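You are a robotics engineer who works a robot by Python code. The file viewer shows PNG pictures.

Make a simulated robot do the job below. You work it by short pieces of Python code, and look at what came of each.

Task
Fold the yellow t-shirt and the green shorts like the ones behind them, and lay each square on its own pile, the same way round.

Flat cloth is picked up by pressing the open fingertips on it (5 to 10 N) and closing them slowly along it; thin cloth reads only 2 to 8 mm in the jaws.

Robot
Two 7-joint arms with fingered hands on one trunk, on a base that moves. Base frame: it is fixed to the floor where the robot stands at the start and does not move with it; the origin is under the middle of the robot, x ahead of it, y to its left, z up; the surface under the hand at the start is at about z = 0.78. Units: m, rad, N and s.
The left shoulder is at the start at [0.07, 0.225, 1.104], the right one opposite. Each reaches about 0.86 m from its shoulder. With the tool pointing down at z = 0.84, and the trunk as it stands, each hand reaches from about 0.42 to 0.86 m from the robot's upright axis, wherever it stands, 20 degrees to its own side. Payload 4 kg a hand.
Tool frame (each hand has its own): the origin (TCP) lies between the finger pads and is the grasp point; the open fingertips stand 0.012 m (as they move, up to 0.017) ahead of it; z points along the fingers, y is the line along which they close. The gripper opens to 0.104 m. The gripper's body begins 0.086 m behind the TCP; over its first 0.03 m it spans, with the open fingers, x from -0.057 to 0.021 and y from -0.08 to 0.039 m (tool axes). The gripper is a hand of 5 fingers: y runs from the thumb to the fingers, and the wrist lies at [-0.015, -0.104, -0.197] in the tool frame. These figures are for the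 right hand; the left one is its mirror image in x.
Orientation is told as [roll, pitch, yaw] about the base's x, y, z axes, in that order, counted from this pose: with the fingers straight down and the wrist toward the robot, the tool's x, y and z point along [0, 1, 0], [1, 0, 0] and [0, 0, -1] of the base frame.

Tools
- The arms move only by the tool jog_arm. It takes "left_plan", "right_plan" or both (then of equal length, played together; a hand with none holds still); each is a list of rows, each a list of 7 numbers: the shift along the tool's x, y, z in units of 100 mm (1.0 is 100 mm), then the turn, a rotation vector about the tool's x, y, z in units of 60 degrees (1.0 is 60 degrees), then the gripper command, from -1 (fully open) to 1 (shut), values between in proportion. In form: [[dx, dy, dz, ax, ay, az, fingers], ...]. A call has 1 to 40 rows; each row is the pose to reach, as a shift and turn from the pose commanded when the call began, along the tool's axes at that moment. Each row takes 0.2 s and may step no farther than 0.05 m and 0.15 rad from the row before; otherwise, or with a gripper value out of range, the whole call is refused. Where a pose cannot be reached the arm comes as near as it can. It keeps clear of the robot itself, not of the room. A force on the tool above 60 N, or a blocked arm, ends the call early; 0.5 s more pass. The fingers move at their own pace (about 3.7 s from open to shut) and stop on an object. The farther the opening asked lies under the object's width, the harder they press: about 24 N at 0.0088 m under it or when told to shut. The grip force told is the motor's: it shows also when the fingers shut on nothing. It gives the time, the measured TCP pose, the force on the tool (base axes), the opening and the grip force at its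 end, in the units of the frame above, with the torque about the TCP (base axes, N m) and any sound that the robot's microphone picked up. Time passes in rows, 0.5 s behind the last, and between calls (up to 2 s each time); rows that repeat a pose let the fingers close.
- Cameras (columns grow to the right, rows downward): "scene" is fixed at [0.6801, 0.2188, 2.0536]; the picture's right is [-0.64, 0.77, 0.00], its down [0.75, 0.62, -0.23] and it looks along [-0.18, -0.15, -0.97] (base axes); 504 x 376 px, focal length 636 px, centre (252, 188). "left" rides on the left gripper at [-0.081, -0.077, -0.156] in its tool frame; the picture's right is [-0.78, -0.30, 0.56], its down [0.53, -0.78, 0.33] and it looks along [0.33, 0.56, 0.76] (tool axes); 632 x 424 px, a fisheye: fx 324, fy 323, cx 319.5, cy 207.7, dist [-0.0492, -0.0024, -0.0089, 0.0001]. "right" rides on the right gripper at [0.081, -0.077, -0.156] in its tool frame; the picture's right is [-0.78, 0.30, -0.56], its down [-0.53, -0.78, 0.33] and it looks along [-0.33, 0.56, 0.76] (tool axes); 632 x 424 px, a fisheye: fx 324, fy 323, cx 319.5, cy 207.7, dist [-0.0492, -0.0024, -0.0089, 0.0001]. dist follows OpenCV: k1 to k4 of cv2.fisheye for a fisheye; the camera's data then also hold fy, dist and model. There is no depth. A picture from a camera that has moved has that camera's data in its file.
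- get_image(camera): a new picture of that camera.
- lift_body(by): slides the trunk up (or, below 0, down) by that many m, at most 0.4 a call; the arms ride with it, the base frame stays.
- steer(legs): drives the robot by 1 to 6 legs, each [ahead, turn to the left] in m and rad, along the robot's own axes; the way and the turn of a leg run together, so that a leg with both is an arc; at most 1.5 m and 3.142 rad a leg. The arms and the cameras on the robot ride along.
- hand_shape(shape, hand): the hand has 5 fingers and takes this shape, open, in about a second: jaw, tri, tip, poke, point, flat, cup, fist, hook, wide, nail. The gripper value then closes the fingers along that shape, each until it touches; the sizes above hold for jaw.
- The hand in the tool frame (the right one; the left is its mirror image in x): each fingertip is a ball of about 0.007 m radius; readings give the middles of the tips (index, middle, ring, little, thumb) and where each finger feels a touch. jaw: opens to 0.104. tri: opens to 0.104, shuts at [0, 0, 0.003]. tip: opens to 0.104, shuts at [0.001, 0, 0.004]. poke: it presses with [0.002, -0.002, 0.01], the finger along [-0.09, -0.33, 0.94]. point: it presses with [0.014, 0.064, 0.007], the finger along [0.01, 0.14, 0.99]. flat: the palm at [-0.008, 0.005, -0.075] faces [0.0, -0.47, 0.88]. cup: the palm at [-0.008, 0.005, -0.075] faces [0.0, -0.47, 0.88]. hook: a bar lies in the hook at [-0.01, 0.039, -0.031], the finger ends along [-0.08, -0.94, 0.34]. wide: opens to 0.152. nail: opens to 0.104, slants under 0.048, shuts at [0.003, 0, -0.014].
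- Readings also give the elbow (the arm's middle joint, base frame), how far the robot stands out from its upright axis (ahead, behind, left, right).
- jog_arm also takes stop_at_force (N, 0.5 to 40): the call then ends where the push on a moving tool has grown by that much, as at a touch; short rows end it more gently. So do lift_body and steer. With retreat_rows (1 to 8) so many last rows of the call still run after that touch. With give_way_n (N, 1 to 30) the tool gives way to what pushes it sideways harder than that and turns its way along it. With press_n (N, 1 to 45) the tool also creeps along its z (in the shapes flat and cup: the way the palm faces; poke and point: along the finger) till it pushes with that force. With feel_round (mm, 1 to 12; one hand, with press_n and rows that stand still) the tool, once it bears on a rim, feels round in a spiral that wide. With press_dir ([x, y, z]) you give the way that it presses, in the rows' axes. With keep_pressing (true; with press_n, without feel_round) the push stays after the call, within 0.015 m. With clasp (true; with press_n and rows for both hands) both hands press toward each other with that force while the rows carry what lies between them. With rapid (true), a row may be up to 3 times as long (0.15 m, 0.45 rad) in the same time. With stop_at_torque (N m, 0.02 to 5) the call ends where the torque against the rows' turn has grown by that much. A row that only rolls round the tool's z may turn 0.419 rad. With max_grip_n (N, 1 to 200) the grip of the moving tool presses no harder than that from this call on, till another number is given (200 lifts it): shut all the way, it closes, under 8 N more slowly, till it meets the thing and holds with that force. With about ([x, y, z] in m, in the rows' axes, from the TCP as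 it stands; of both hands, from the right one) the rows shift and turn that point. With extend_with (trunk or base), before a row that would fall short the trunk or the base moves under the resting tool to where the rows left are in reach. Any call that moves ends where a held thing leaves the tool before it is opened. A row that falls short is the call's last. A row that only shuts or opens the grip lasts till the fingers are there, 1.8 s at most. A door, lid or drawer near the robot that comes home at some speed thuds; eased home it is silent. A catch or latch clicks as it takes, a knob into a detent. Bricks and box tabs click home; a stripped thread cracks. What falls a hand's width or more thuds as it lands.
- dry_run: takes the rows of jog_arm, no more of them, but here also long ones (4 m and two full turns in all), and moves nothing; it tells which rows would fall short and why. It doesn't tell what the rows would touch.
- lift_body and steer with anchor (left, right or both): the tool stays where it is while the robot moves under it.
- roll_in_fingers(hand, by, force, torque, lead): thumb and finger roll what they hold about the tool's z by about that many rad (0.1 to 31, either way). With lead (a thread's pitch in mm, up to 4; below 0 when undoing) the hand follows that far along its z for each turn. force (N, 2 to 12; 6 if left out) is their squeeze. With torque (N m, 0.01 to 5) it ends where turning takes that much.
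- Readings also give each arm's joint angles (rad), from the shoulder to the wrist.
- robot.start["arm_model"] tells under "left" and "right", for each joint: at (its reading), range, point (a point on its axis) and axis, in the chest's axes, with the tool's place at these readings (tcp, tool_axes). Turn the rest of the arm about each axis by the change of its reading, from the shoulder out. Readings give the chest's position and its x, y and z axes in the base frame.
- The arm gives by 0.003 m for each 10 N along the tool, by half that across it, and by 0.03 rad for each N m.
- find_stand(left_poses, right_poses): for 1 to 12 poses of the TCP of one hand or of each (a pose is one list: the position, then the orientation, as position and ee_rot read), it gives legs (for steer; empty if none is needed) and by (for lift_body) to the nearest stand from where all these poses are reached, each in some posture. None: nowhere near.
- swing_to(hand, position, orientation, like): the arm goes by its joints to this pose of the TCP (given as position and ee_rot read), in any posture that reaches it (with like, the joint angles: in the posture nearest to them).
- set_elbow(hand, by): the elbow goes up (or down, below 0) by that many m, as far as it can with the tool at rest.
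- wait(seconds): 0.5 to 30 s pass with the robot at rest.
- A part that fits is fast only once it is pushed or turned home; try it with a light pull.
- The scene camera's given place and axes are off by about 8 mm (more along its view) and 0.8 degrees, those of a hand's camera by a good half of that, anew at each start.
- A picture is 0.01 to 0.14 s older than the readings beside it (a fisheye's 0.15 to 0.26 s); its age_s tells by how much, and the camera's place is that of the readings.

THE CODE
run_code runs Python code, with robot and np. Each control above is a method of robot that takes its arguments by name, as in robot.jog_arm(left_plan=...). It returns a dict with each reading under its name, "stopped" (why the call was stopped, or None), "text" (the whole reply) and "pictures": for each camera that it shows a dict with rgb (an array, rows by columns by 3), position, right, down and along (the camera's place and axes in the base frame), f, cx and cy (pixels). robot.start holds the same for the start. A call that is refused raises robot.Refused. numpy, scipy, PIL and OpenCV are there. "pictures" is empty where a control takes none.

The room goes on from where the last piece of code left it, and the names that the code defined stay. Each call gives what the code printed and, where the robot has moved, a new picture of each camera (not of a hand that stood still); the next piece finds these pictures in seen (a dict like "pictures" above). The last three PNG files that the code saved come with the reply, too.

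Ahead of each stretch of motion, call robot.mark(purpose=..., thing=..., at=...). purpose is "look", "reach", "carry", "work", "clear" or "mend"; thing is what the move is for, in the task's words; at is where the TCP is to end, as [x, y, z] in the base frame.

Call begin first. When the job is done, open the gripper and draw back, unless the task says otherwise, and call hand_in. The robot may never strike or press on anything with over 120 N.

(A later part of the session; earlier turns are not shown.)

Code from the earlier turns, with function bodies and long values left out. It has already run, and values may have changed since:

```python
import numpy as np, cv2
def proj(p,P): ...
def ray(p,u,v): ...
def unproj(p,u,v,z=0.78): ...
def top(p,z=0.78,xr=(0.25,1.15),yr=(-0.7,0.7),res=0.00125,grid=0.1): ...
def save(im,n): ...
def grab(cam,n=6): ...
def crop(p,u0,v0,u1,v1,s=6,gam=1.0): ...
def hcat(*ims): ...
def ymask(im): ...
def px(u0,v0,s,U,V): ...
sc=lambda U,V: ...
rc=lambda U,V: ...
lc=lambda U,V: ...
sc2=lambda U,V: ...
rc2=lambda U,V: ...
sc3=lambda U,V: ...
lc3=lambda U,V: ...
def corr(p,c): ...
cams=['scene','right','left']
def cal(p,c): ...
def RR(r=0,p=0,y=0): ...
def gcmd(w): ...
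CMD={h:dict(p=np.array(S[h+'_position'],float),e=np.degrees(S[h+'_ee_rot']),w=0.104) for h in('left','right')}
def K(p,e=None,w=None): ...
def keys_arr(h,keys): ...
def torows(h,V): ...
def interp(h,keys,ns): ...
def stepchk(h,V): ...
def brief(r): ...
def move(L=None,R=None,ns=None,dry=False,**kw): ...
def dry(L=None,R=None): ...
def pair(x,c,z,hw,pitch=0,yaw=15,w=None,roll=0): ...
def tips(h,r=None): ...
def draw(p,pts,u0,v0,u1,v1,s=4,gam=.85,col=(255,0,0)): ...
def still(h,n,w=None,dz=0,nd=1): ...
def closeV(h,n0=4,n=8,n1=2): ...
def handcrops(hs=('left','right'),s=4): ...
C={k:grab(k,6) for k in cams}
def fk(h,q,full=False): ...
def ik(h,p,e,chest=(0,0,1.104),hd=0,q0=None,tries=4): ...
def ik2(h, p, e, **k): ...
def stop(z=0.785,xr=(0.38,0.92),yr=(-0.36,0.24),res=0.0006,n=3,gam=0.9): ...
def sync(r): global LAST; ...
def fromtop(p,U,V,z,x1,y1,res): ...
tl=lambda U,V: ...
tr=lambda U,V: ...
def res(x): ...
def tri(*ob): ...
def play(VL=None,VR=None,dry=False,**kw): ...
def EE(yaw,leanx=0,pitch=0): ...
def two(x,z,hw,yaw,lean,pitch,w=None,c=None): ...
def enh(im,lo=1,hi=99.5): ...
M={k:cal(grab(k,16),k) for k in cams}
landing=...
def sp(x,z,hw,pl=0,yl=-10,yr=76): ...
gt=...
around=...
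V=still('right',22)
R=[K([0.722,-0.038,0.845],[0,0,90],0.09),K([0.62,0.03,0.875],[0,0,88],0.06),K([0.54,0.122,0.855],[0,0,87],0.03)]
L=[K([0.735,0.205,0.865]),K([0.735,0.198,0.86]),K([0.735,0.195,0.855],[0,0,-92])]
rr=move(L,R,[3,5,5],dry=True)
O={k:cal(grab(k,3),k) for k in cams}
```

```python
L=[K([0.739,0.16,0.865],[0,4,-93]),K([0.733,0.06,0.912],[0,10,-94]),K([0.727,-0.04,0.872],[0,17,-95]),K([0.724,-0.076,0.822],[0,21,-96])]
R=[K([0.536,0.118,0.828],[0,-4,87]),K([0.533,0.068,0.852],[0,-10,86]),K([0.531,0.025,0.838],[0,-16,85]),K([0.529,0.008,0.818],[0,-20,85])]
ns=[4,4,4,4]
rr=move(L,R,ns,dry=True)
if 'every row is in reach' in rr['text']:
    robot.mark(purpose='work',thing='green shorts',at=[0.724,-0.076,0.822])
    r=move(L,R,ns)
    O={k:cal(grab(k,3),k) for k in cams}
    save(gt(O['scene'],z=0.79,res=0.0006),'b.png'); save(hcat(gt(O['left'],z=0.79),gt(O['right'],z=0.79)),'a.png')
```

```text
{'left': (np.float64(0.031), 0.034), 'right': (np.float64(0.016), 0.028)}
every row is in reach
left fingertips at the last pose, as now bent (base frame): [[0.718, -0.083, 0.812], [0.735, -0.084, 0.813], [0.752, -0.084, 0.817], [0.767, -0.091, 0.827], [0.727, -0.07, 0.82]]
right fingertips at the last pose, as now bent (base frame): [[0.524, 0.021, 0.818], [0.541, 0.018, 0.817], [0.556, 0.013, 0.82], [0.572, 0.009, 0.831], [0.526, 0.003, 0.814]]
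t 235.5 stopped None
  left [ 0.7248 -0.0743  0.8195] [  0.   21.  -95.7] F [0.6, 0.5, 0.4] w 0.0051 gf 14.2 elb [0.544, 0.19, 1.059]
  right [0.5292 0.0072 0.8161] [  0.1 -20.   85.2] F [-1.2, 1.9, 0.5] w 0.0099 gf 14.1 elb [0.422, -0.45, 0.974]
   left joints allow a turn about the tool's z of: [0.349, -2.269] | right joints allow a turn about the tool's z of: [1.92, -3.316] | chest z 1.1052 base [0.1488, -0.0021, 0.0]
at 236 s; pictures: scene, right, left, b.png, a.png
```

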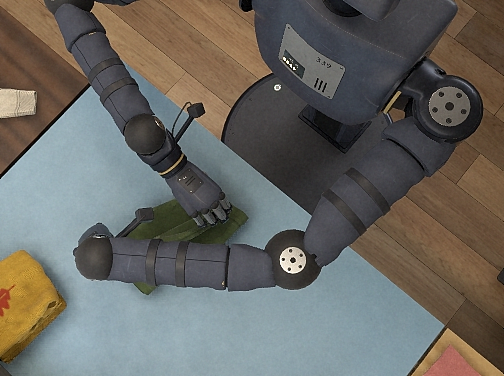

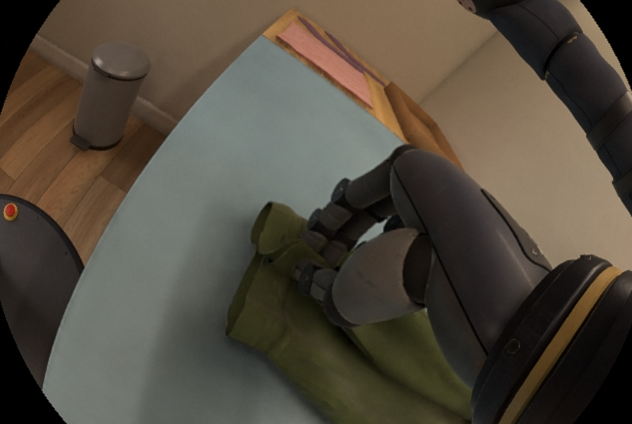

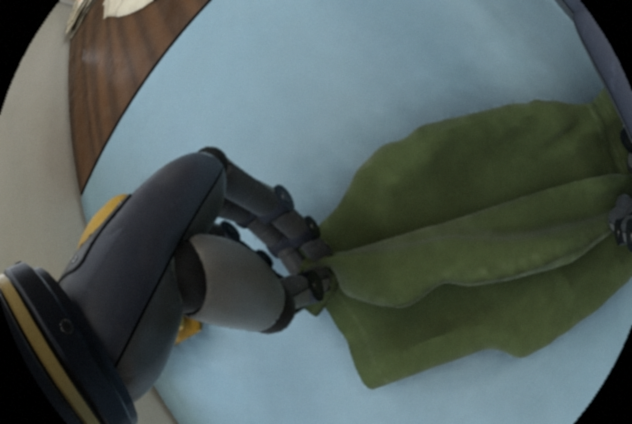

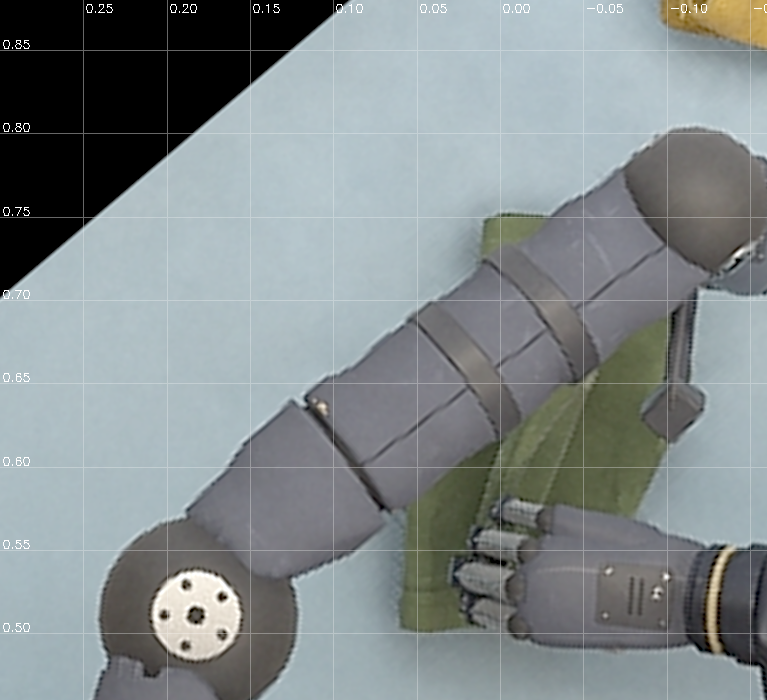

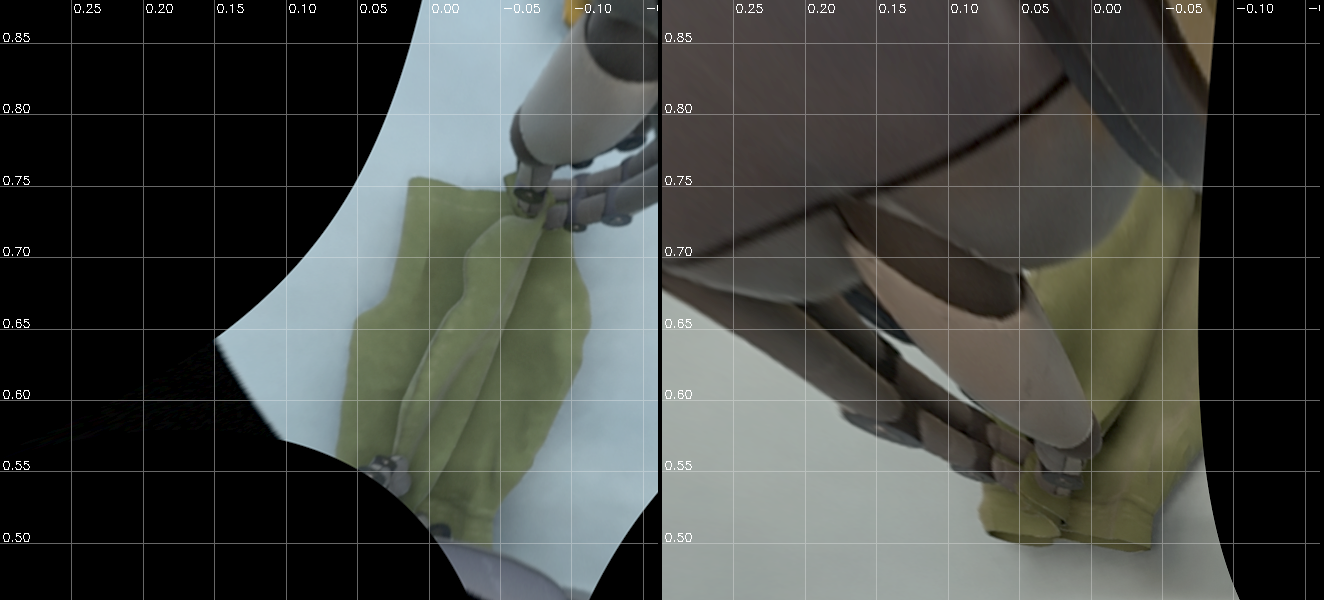

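```python
L=[K([0.723,-0.082,0.818],[0,19,-96],0.0),K([0.72,-0.092,0.817],[0,15,-96],0.028),K([0.714,-0.14,0.812],[0,3,-92],0.03),K([0.715,-0.14,0.86],[0,0,-88]),K([0.74,0.0,0.895],[0,0,-72]),K([0.75,0.10,0.895],[0,0,-62])]
R=[K([0.529,0.001,0.817],[0,-19,85],0.0),K([0.529,-0.006,0.818],[0,-14,85],0.028),K([0.527,-0.062,0.812],[0,-2,85],0.03),K([0.53,-0.10,0.85],[0,0,82]),K([0.55,-0.16,0.895],[0,0,72]),K([0.56,-0.18,0.895],[0,0,66])]
ns=[2,5,5,3,5,4]
rr=move(L,R,ns,dry=True)
if 'every row is in reach' in rr['text']:
    robot.mark(purpose='clear',thing='green shorts',at=[0.75,0.10,0.895])
    r=move(L,R,ns)
    O={k:cal(grab(k,6),k) for k in cams}
    save(gt(O['scene'],z=0.795,res=0.0006),'b.png'); save(hcat(gt(O['left'],z=0.795),gt(O['right'],z=0.795)),'a.png')
```

```text
{'left': (np.float64(0.038), 0.063), 'right': (np.float64(0.021), 0.052)}
every row is in reach
left fingertips at the last pose, as now bent (base frame): [[0.749, 0.088, 0.891], [0.764, 0.097, 0.892], [0.776, 0.11, 0.895], [0.79, 0.114, 0.907], [0.748, 0.106, 0.893]]
right fingertips at the last pose, as now bent (base frame): [[0.56, -0.165, 0.892], [0.574, -0.174, 0.892], [0.587, -0.184, 0.894], [0.603, -0.189, 0.907], [0.556, -0.183, 0.895]]
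t 240.9 stopped None
  left [0.7493 0.1001 0.8953] [  0.2   0.2 -61.9] F [-0.2, -1.8, 0.0] w 0.0304 gf 0.1 elb [0.489, 0.412, 1.065]
  right [ 0.5597 -0.1802  0.8956] [ 0.1  0.  65.9] F [-0.7, 1.2, 0.2] w 0.0294 gf 0.1 elb [0.345, -0.529, 1.07]
   left joints allow a turn about the tool's z of: [1.571, -3.491] | right joints allow a turn about the tool's z of: [2.618, -3.142] | chest z 1.1019 base [0.1488, -0.0021, 0.0]
at 241 s; pictures: scene, right, left, b.png, a.png
```

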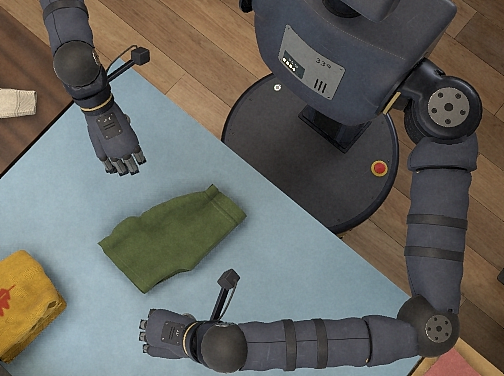

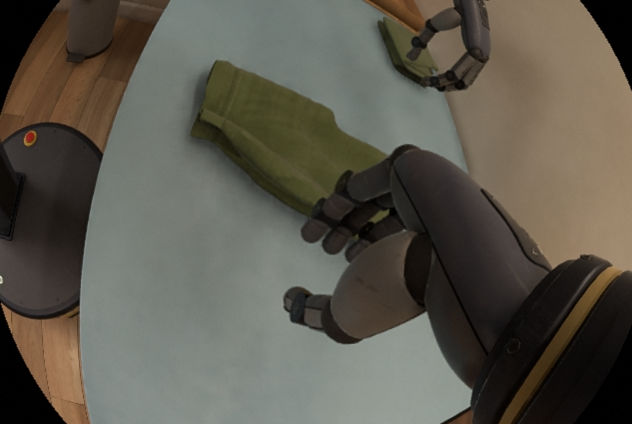

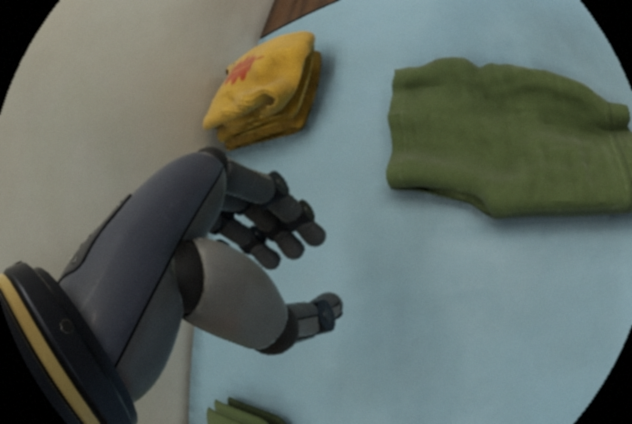

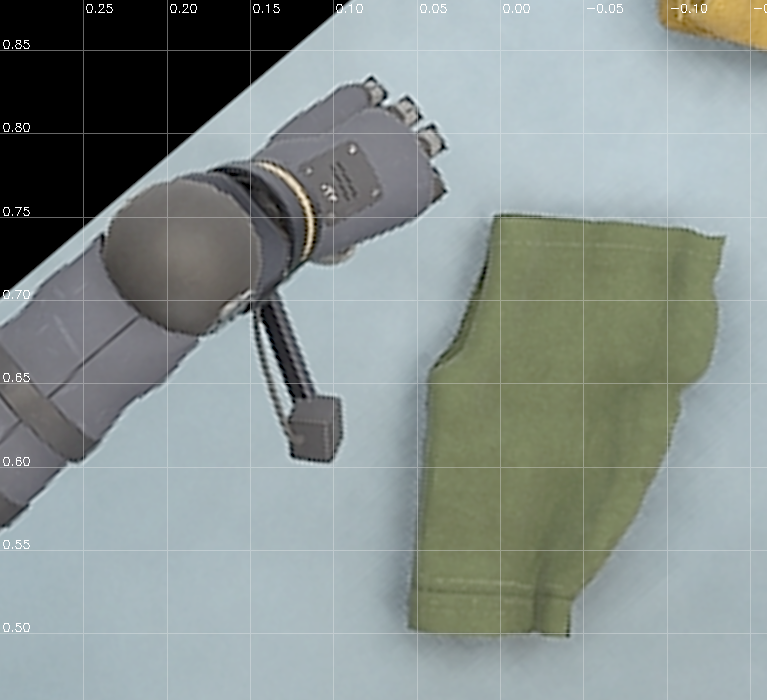

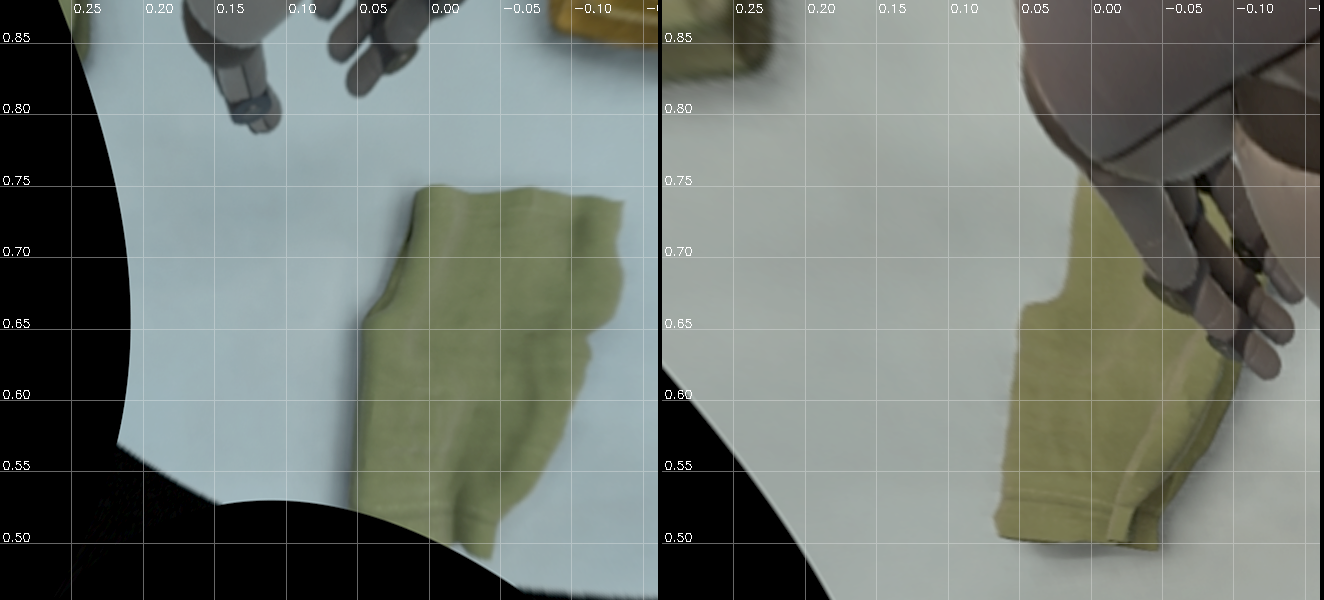

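```python
# pile corners, from three views
Cr=cal(C['right'],'right')
def tp(p,x,y,z=0.805): return (p,tuple(proj(p,np.array([x,y,z]))))
print('waist R',tri(tp(M['right'],0.997,0.320),tp(Cr,0.998,0.320),(M['left'],(271,127))))
print('band L',tri(tp(M['right'],0.965,0.4235),tp(Cr,0.969,0.425)))
print('near L',tri(tp(M['right'],0.836,0.409),tp(Cr,0.839,0.410)))
print('leg R',tri(tp(M['right'],0.955,0.262),tp(Cr,0.955,0.260),(M['left'],(282,117))))
L=[K([0.60,0.03,0.885],[0,0,-20],0.036),K([0.529,-0.012,0.852],[0,0,-4]),K([0.528,-0.013,0.812],[0,0,-4])]
ns=[7,4,3]
rr=move(L,None,ns,dry=True)
if 'every row is in reach' in rr['text']:
    robot.mark(purpose='reach',thing='green shorts',at=[0.528,-0.013,0.795])
    r=move(L,None,ns)
    save(hcat(landing('left'),around(cal(grab('right',4),'right'),[0.53,-0.01,0.80],70,5)),'a.png')
```

```text
waist R (array([0.9344, 0.2863, 0.8423]), [[-3.8, 13.8], [-3.3, -0.6], [-12.2, -1.9]])
band L (array([0.9614, 0.4195, 0.8095]), [[0.7, 0.1], [-0.3, 0.0]])
near L (array([0.8338, 0.4052, 0.8093]), [[0.4, 0.2], [-0.2, -0.1]])
leg R (array([0.9394, 0.2538, 0.8134]), [[-1.3, 5.5], [-1.4, -0.0], [-5.0, -0.4]])
{'left': (np.float64(0.031), 0.14)}
every row is in reach
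left fingertips at the last pose, as now bent (base frame): [[0.55, -0.021, 0.808], [0.551, -0.004, 0.808], [0.552, 0.013, 0.812], [0.555, 0.027, 0.824], [0.507, -0.012, 0.809]]
t 244.1 stopped None
  left [ 0.5289 -0.0138  0.8113] [ 0.3  0.  -3.9] F [0.3, 0.4, 0.8] w 0.0358 gf 0.0 elb [0.53, 0.3, 1.021]
  right [ 0.5599 -0.1799  0.8954] [ 0.   0.1 66. ] F [-0.2, 1.4, 0.2] w 0.0294 gf 0.1 elb [0.345, -0.529, 1.072]
   left joints allow a turn about the tool's z of: [1.396, -1.047] | chest z 1.1044 base [0.1488, -0.0021, 0.0]
at 244 s; pictures: scene, left, a.png
```

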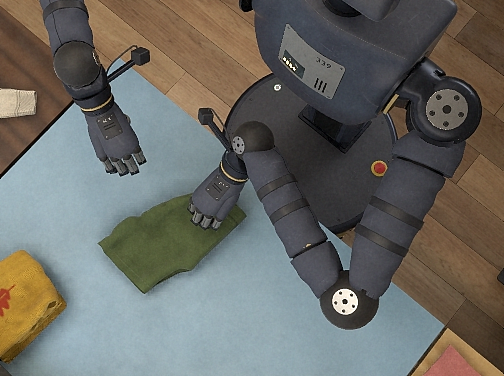

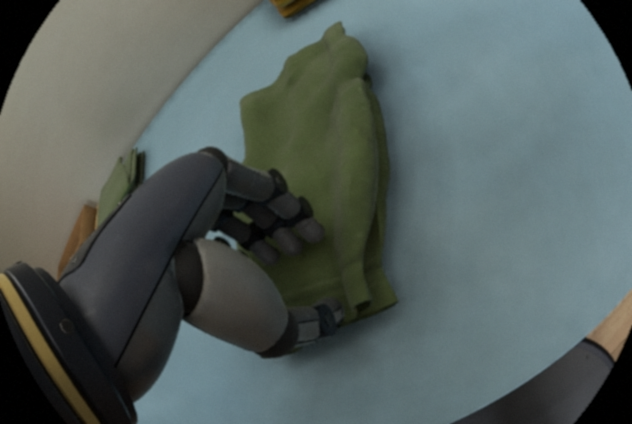

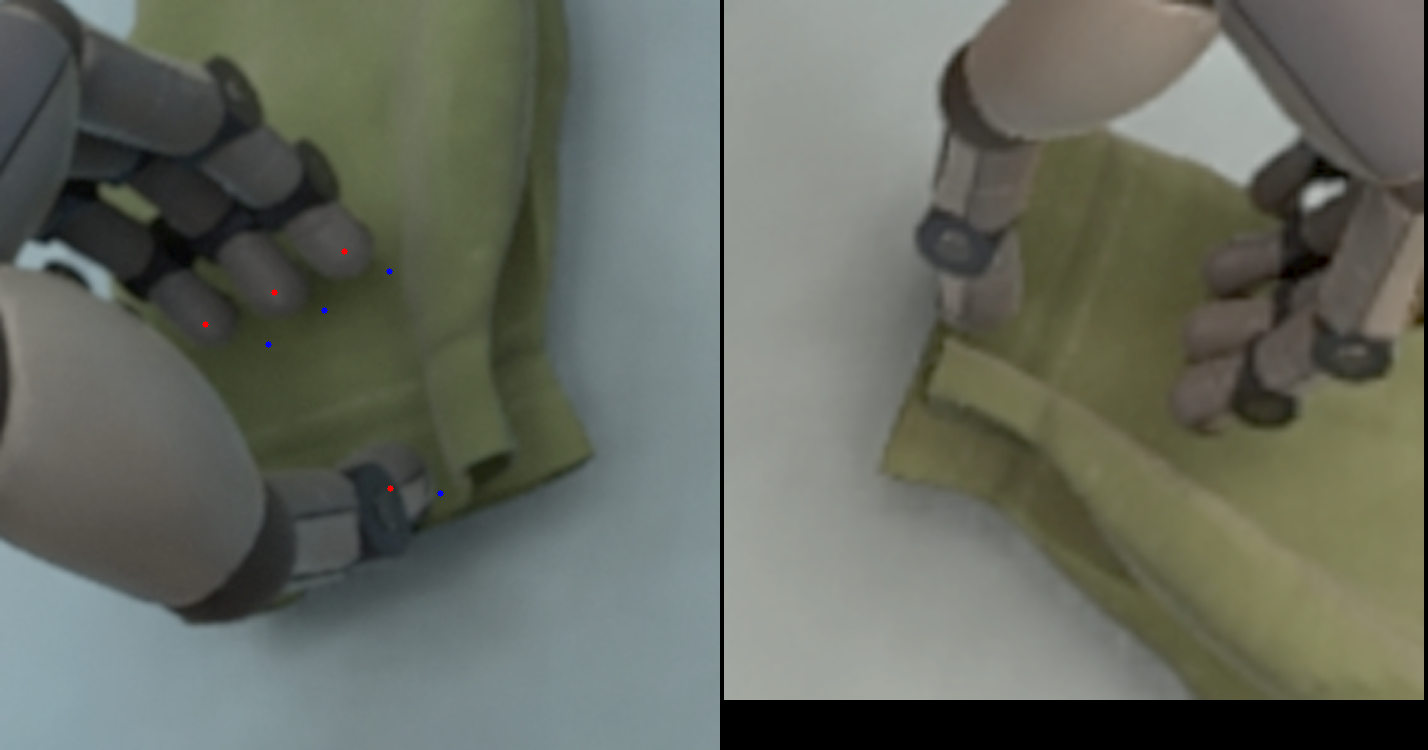

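```python
save(stop(z=0.787,xr=(0.40,1.05),yr=(-0.30,0.50),res=0.0008),'a.png')
save(hcat(grab('left',3)['rgb'],grab('right',3)['rgb']),'b.png')
save(landing('left',0.79),'c.png')
print(tips('left').round(4))
```

```text
[[ 0.5525 -0.0217  0.8068]
 [ 0.5541 -0.0037  0.8075]
 [ 0.5557  0.013   0.8114]
 [ 0.5588  0.0268  0.8235]
 [ 0.5037 -0.0118  0.8086]]
at 244 s; pictures: a.png, b.png, c.png
```

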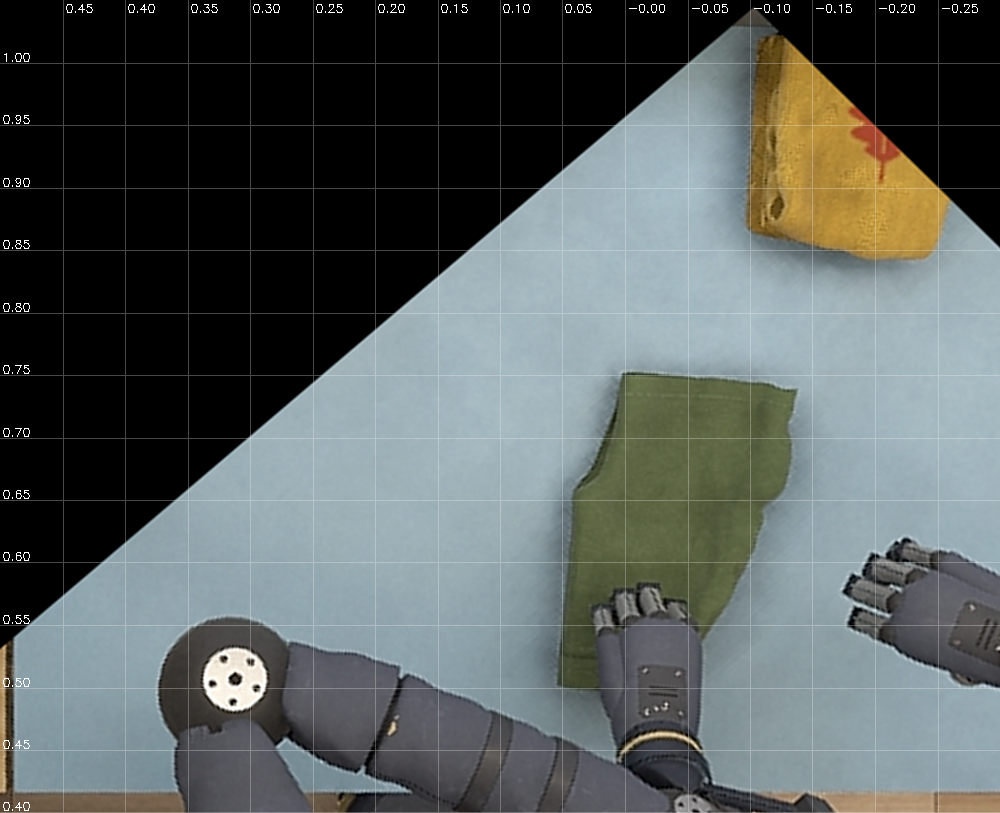

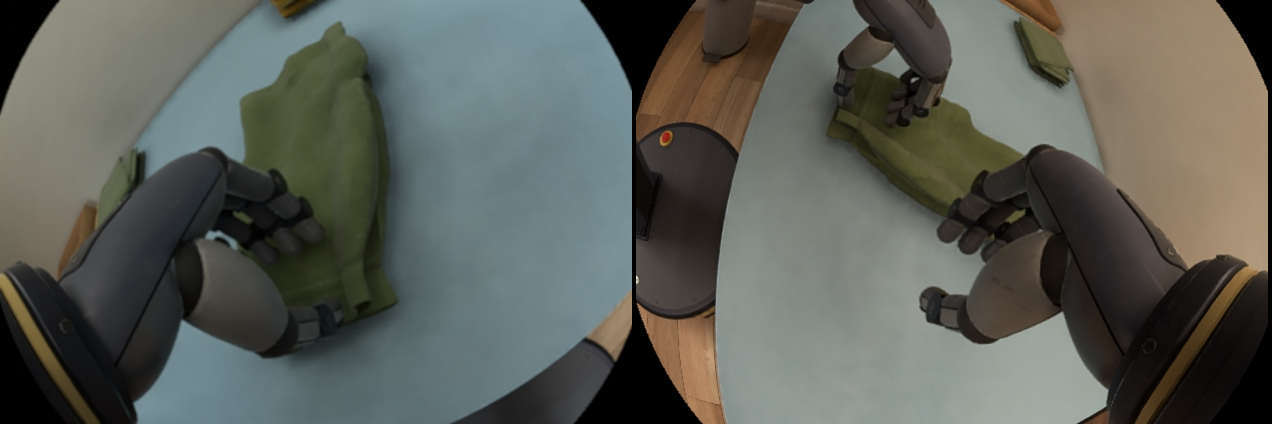

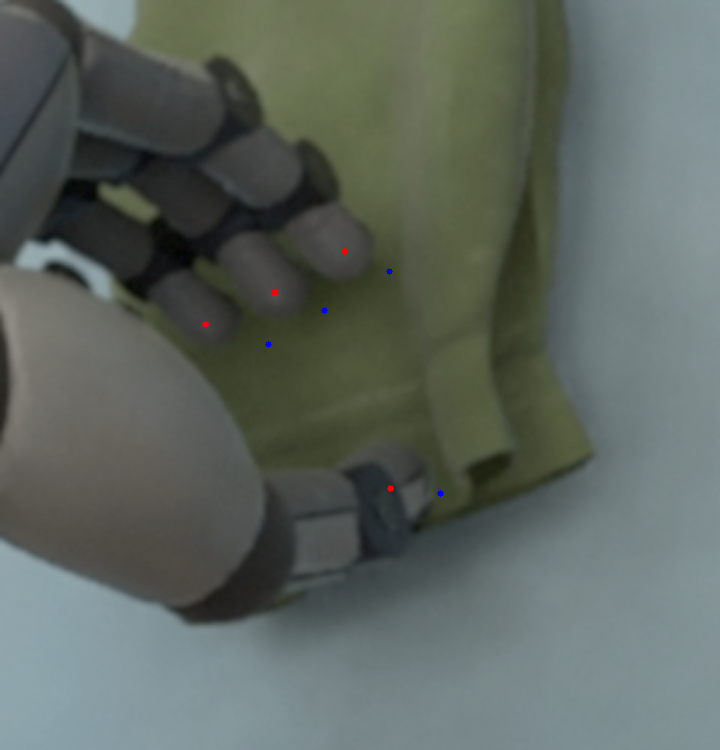

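```python
robot.mark(purpose='reach',thing='green shorts',at=[0.528,-0.011,0.795])
r=move([K((0.528,-0.011,0.800),(0,0,-4),0.036)],None,[3])
r=play(closeV('left',5,6,2),None,press_n=8,max_grip_n=14)
print(r['text'][:1500])
save(handcrops(('left',),4),'a.png')
pr=cal(grab('right',3),'right'); save(around(pr,(0.55,-0.01,0.80),90,5,.7),'b.png')
save(stop(z=0.787,xr=(0.42,0.80),yr=(-0.20,0.12),res=0.0005),'c.png')
```

```text
t 245.1 stopped None
  left [ 0.5279 -0.0117  0.8006] [ 0.2  0.  -3.9] F [1.3, -0.1, 1.7] w 0.0358 gf 0.1 elb [0.527, 0.302, 1.015]
  right [ 0.5598 -0.18    0.8953] [ 0.1  0.1 66. ] F [-0.2, 1.4, 0.2] w 0.0294 gf 0.0 elb [0.345, -0.529, 1.072]
   left joints allow a turn about the tool's z of: [1.396, -1.047] | chest z 1.1044 base [0.1488, -0.0021, 0.0]
t 249.0 stopped None
  left [ 0.5287 -0.0114  0.7935] [ 0.1 -0.5 -3.9] F [2.6, 1.1, 10.0] w 0.0134 gf 14.0 elb [0.526, 0.303, 1.01]
  right [ 0.5594 -0.1797  0.8955] [ 0.   0.1 66. ] F [-0.1, 1.7, 0.1] w 0.0294 gf 0.0 elb [0.345, -0.529, 1.072]
   left joints allow a turn about the tool's z of: [1.396, -1.222] | chest z 1.1045 base [0.1488, -0.0021, 0.0]
t: 249.0
left_position: [0.5287, -0.0114, 0.7935]
left_ee_rot: [0.002, -0.009, -0.068]
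left_wrist_force: [2.6, 1.1, 10.0]
left_mean force: [1.79, 0.34, 5.85]
left_torque: [-0.11, 0.21, -0.1]
left_grip_width: 0.0134
left_finger_force: 14.0
left_shape: jaw
left_fingertips: [[-0.006, 0.0119, 0.003], [0.0108, 0.0127, 0.0032], [0.0277, 0.0105, 0.0008], [0.0426, 0.0125, -0.0124], [-0.0017, -0.004, -0.0003]]
left_joint angles: [1.285, 0.298, -1.759, 2.229, 0.565, -1.735, 1.857]
left_elbow: [0.526, 0.303, 1.01]
right_position: [0.5594, -0.1797, 0.8955]
right_ee_rot: [0.0, 0.002, 1.152]
right_wrist_force: [-0.1, 1.7, 0.1]
right_mean force: [-0.24, 1.54, 0.11]
right_torque: [-0.33, 0.12, -0.16]
right_grip_width: 0.0294
right_finger_force: 0.0
right_shape: jaw
right_fingertips: [[0.0061, 0.0212, 0.0035], [-0.0112, 0.0221, 0.0041], [-0.028, 0.023, 0.0018], [-0.0426, 0.0234, -0.0119], [0.0005, -0.0216, 0.0029]]
right_joint angles: [1.271, 1.223, -1.272, 2.232, 1.614, -1.009, -0.19]
right_elbow: [0.345, -0.529, 1.072]
left joints allow a turn about the tool's z of: [1.396, -1.222]
trunk travel left (down, up): [-0.6, 0.34]
robot x, y, heading: [0.1488, -0.0021, 0.0]
stands out: [0.48, 0.27, 0.37, 0.6]
chest position: [0.1485, -0.0, 1.1045]
chest axes: [[1.0, 0.0, 0.0004], [0.0, 1.0, 0.0], [-0.0004, 0.0, 1.0]]
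at 249 s; pictures: scene, left, a.png, b.png, c.png
```

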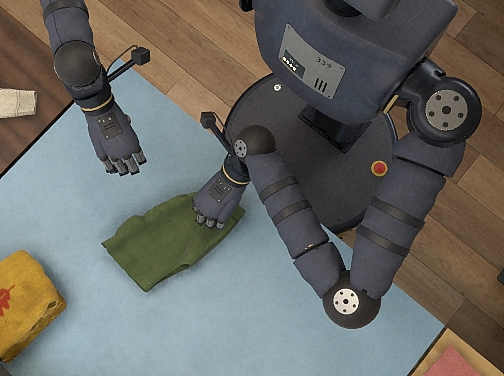

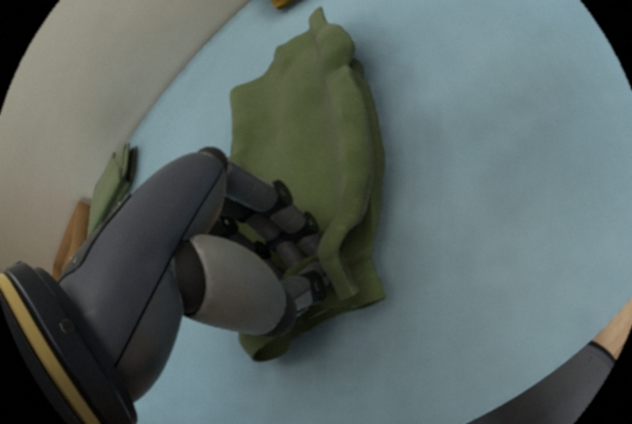

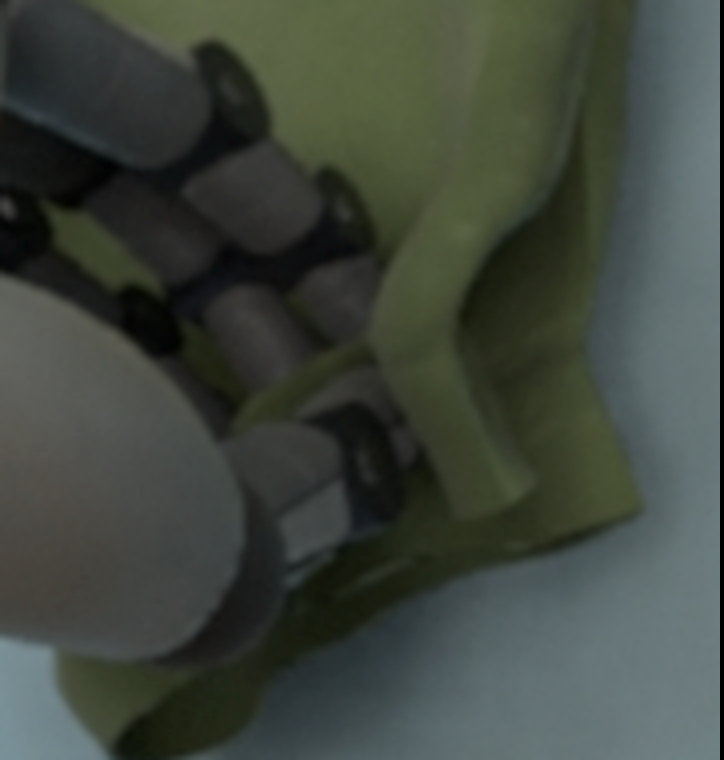

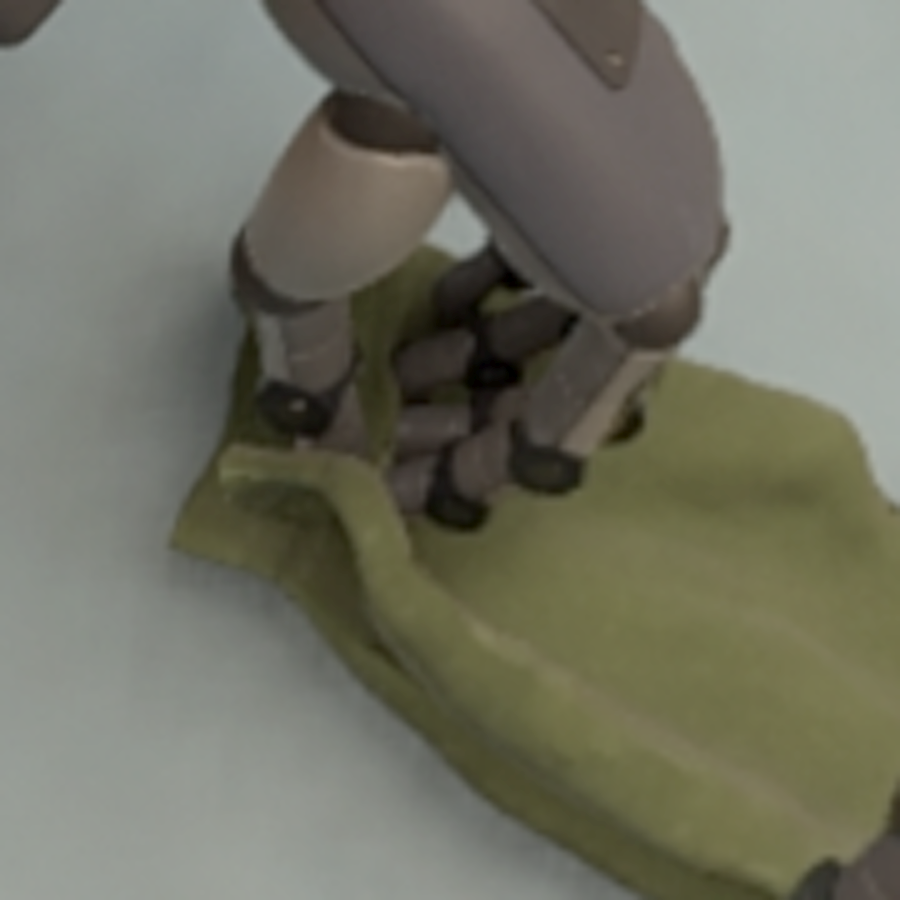

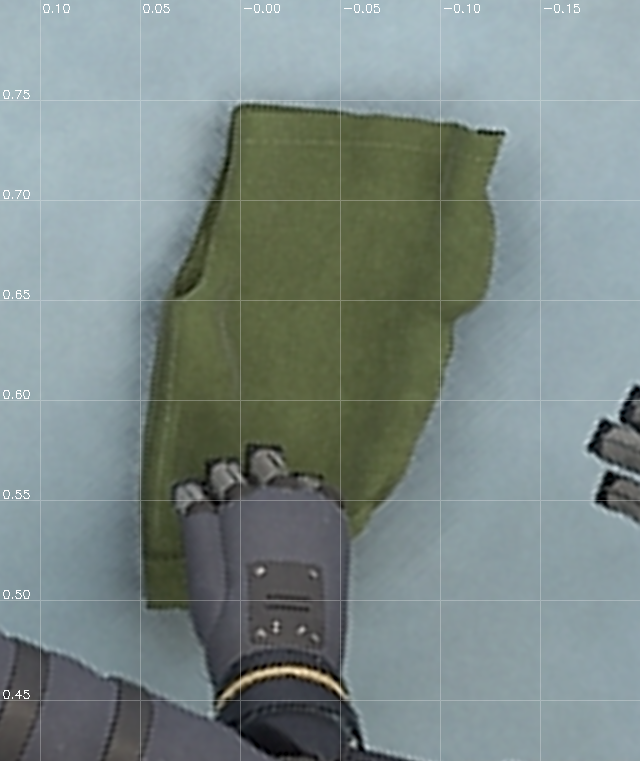

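```python
print(CMD)
robot.mark(purpose='carry',thing='green shorts',at=[0.535,-0.011,0.83])
r=move([K((0.535,-0.012,0.828),(0,0,-4),0)],None,[5])
print(r['left_fingertips'])
save(handcrops(('left',),4),'a.png')
pr=cal(grab('right',3),'right'); save(around(pr,(0.55,-0.01,0.80),90,5,.7),'b.png')
save(stop(z=0.787,xr=(0.42,0.80),yr=(-0.20,0.12),res=0.0005),'c.png')
```

```text
{'left': {'p': array([ 0.5287, -0.0114,  0.7905]), 'e': array([ 0.,  0., -4.]), 'w': 0.0}, 'right': {'p': array([ 0.5597, -0.1802,  0.8956]), 'e': array([ 0.,  0., 66.]), 'w': 0.03}}
t 250.6 stopped None
  left [ 0.5343 -0.0117  0.8278] [ 0.2 -0.1 -4. ] F [0.8, -0.4, -3.3] w 0.0099 gf 14.2 elb [0.53, 0.304, 1.026]
  right [ 0.5598 -0.1798  0.8955] [ 0.1  0.1 66. ] F [-0.2, 1.5, 0.1] w 0.0294 gf 0.0 elb [0.345, -0.529, 1.072]
   left joints allow a turn about the tool's z of: [4.538, -1.222] | chest z 1.1044 base [0.1488, -0.0021, 0.0]
[[-0.006, 0.0119, 0.003], [0.0113, 0.0107, 0.0028], [0.0284, 0.0083, -0.0002], [0.0432, 0.0103, -0.0122], [-0.0017, -0.004, -0.0003]]
at 251 s; pictures: scene, left, a.png, b.png, c.png
```

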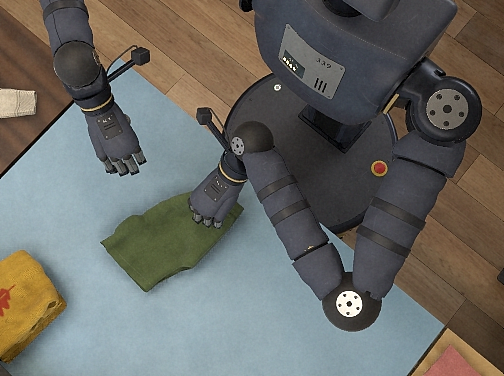

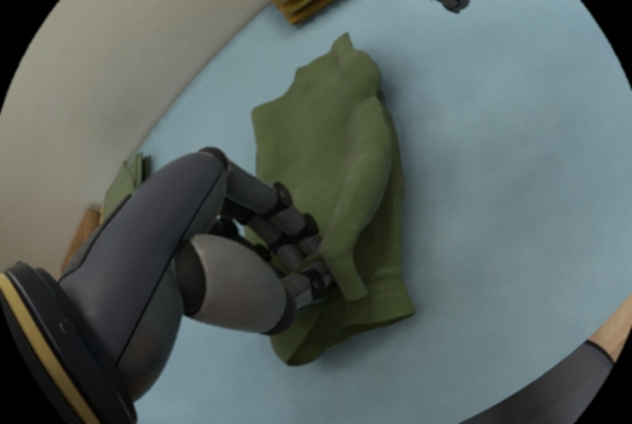

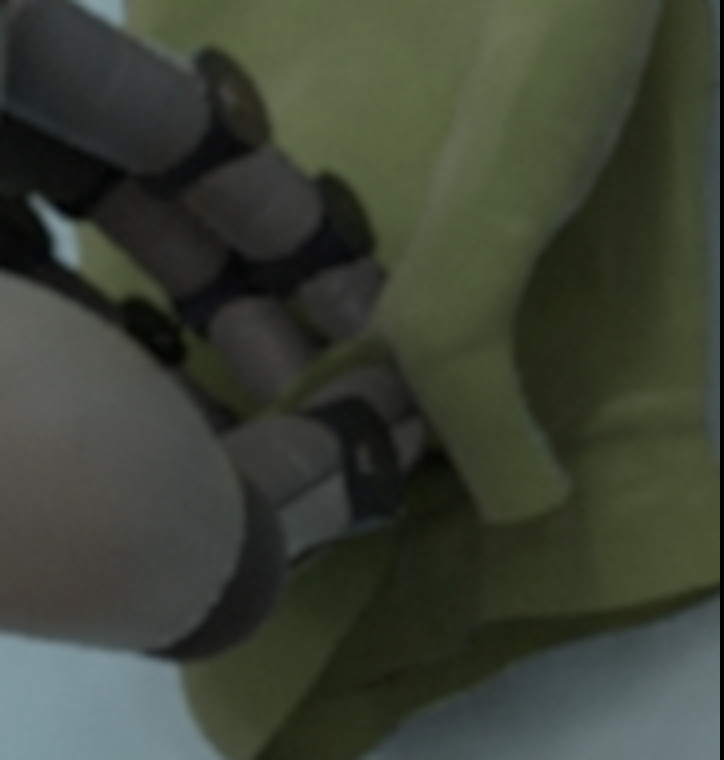

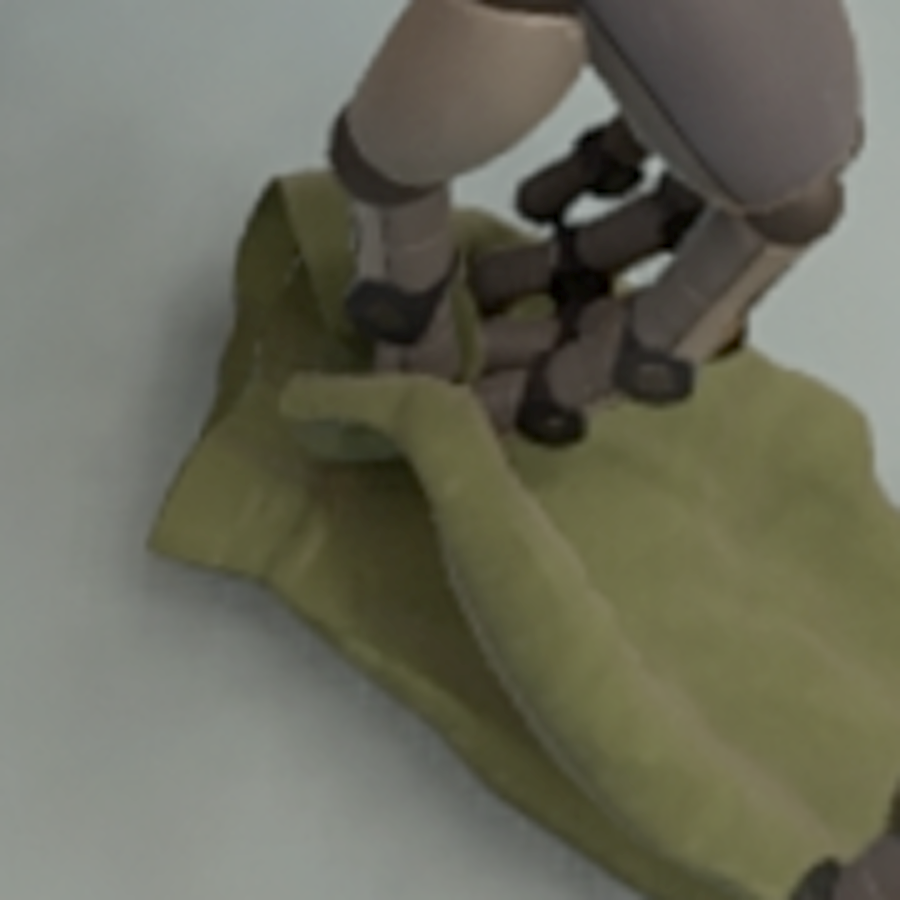

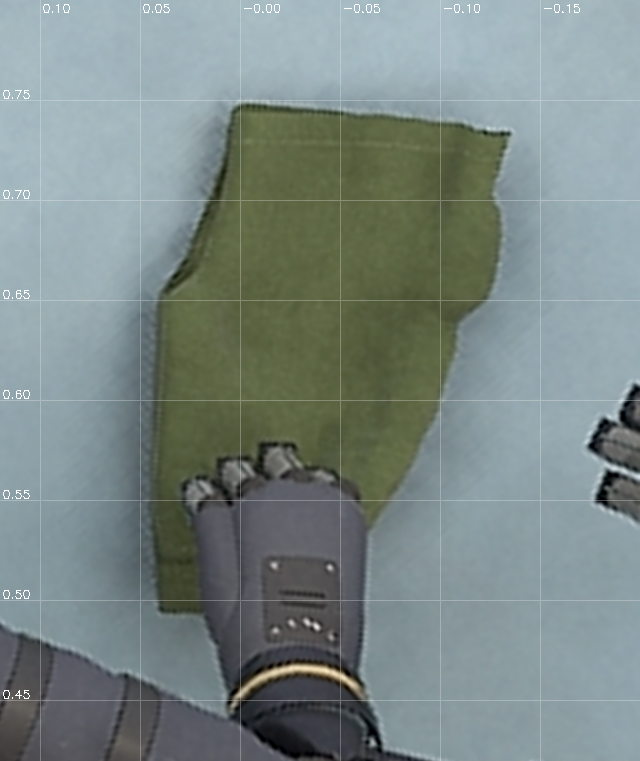

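```python
pl=cal(grab('left',4),'left'); pr=cal(grab('right',4),'right')
save(hcat(gt(pl,z=0.783,xr=(0.44,0.66),yr=(-0.12,0.10),res=0.0004),gt(pr,z=0.783,xr=(0.44,0.66),yr=(-0.12,0.10),res=0.0004)),'a.png')
save(hcat(crop(pl['rgb'] if False else pl,240,220,450,390,4,.6),around(pr,(0.52,-0.01,0.80),60,5,.7)),'b.png')
print(tips('left').round(4)); print(CMD)
```

```text
[[ 0.5458 -0.0185  0.8248]
 [ 0.5458 -0.0012  0.8251]
 [ 0.5446  0.016   0.8281]
 [ 0.5476  0.0306  0.8402]
 [ 0.5302 -0.0131  0.8281]]
{'left': {'p': array([ 0.5343, -0.0117,  0.8278]), 'e': array([ 0.,  0., -4.]), 'w': 0.0}, 'right': {'p': array([ 0.5597, -0.1802,  0.8956]), 'e': array([ 0.,  0., 66.]), 'w': 0.03}}
at 251 s; pictures: a.png, b.png
```

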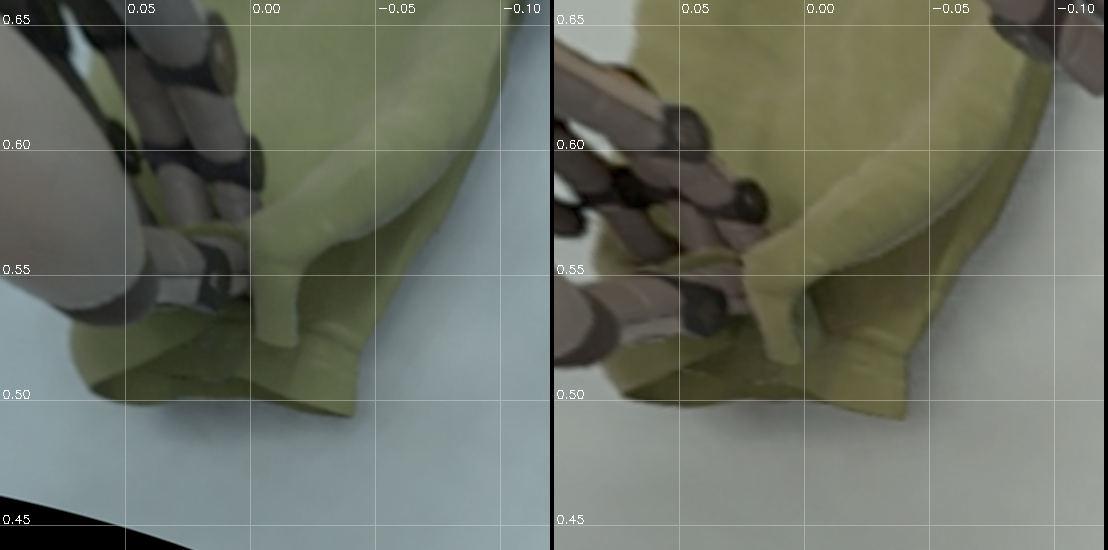

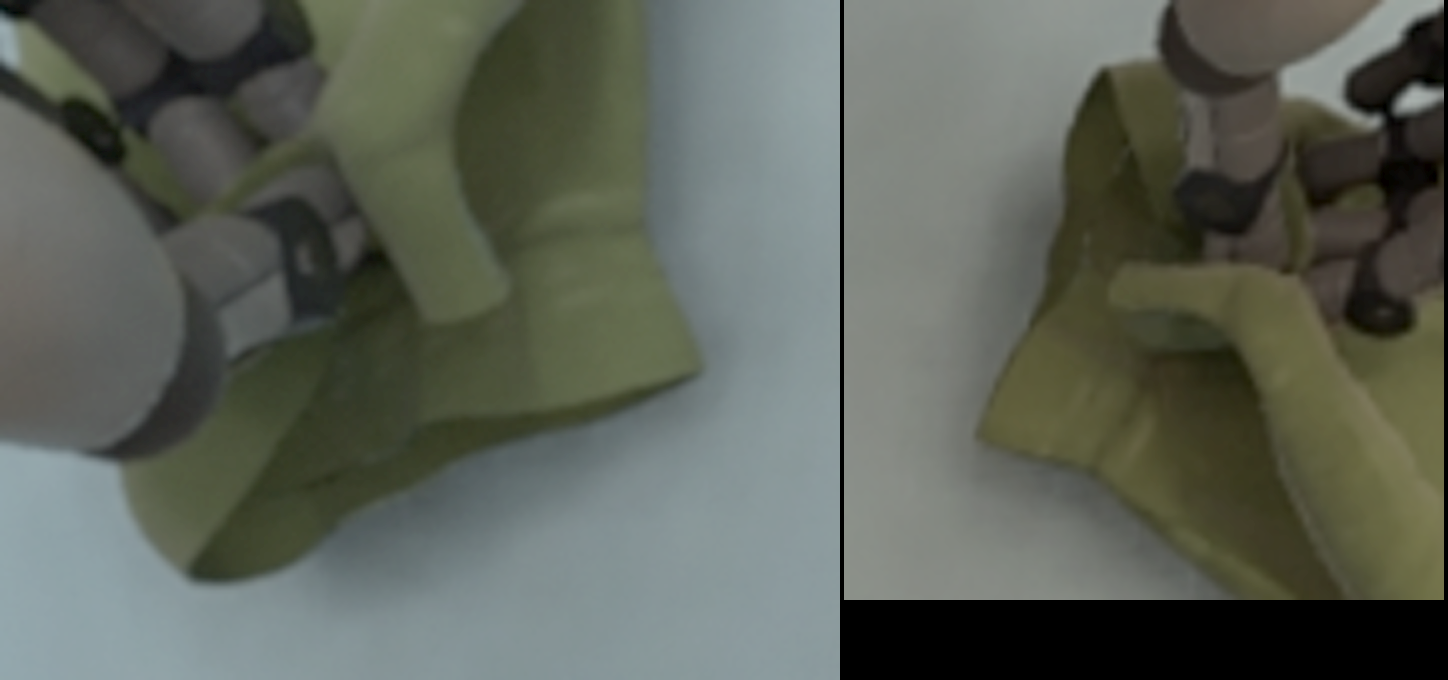

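```python
robot.mark(purpose='mend',thing='green shorts',at=[0.516,-0.009,0.801])
keys=[K((0.527,-0.011,0.804),(0,-2,-4),0),K((0.527,-0.011,0.803),(0,-3,-4),0.012),K((0.516,-0.009,0.803),(0,-3,-4),0.050)]
rr=move(keys,None,[4,3,8],dry=True)
if 'every row is in reach' in rr['text']:
    r=move(keys,None,[4,3,8])
    print(tips('left').round(4))
    pl=cal(grab('left',4),'left'); pr=cal(grab('right',4),'right')
    save(landing('left',0.786),'a.png')
    save(around(pr,(0.53,-0.01,0.80),75,6,.7),'b.png')
    save(stop(z=0.787,xr=(0.42,0.80),yr=(-0.20,0.12),res=0.0005),'c.png')
```

```text
{'left': (np.float64(0.009), 0.012)}
every row is in reach
left fingertips at the last pose, as now bent (base frame): [[0.527, -0.016, 0.8], [0.528, 0.001, 0.8], [0.526, 0.018, 0.803], [0.528, 0.033, 0.815], [0.512, -0.01, 0.802]]
t 254.1 stopped None
  left [ 0.5163 -0.0093  0.8028] [ 0.1 -2.8 -3.9] F [2.7, -1.7, -0.2] w 0.049 gf 0.1 elb [0.527, 0.298, 1.009]
  right [ 0.5598 -0.1799  0.8954] [ 0.1  0.1 66. ] F [0.0, 1.6, 0.3] w 0.0294 gf 0.2 elb [0.345, -0.529, 1.072]
   left joints allow a turn about the tool's z of: [1.571, -1.047] | chest z 1.1045 base [0.1488, -0.0021, 0.0]
[[ 5.478e-01 -1.730e-02  8.003e-01]
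 [ 5.497e-01 -2.000e-04  8.000e-01]
 [ 5.506e-01  1.540e-02  8.043e-01]
 [ 5.526e-01  3.190e-02  8.169e-01]
 [ 4.844e-01 -6.900e-03  7.979e-01]]
at 254 s; pictures: scene, left, a.png, b.png, c.png
```

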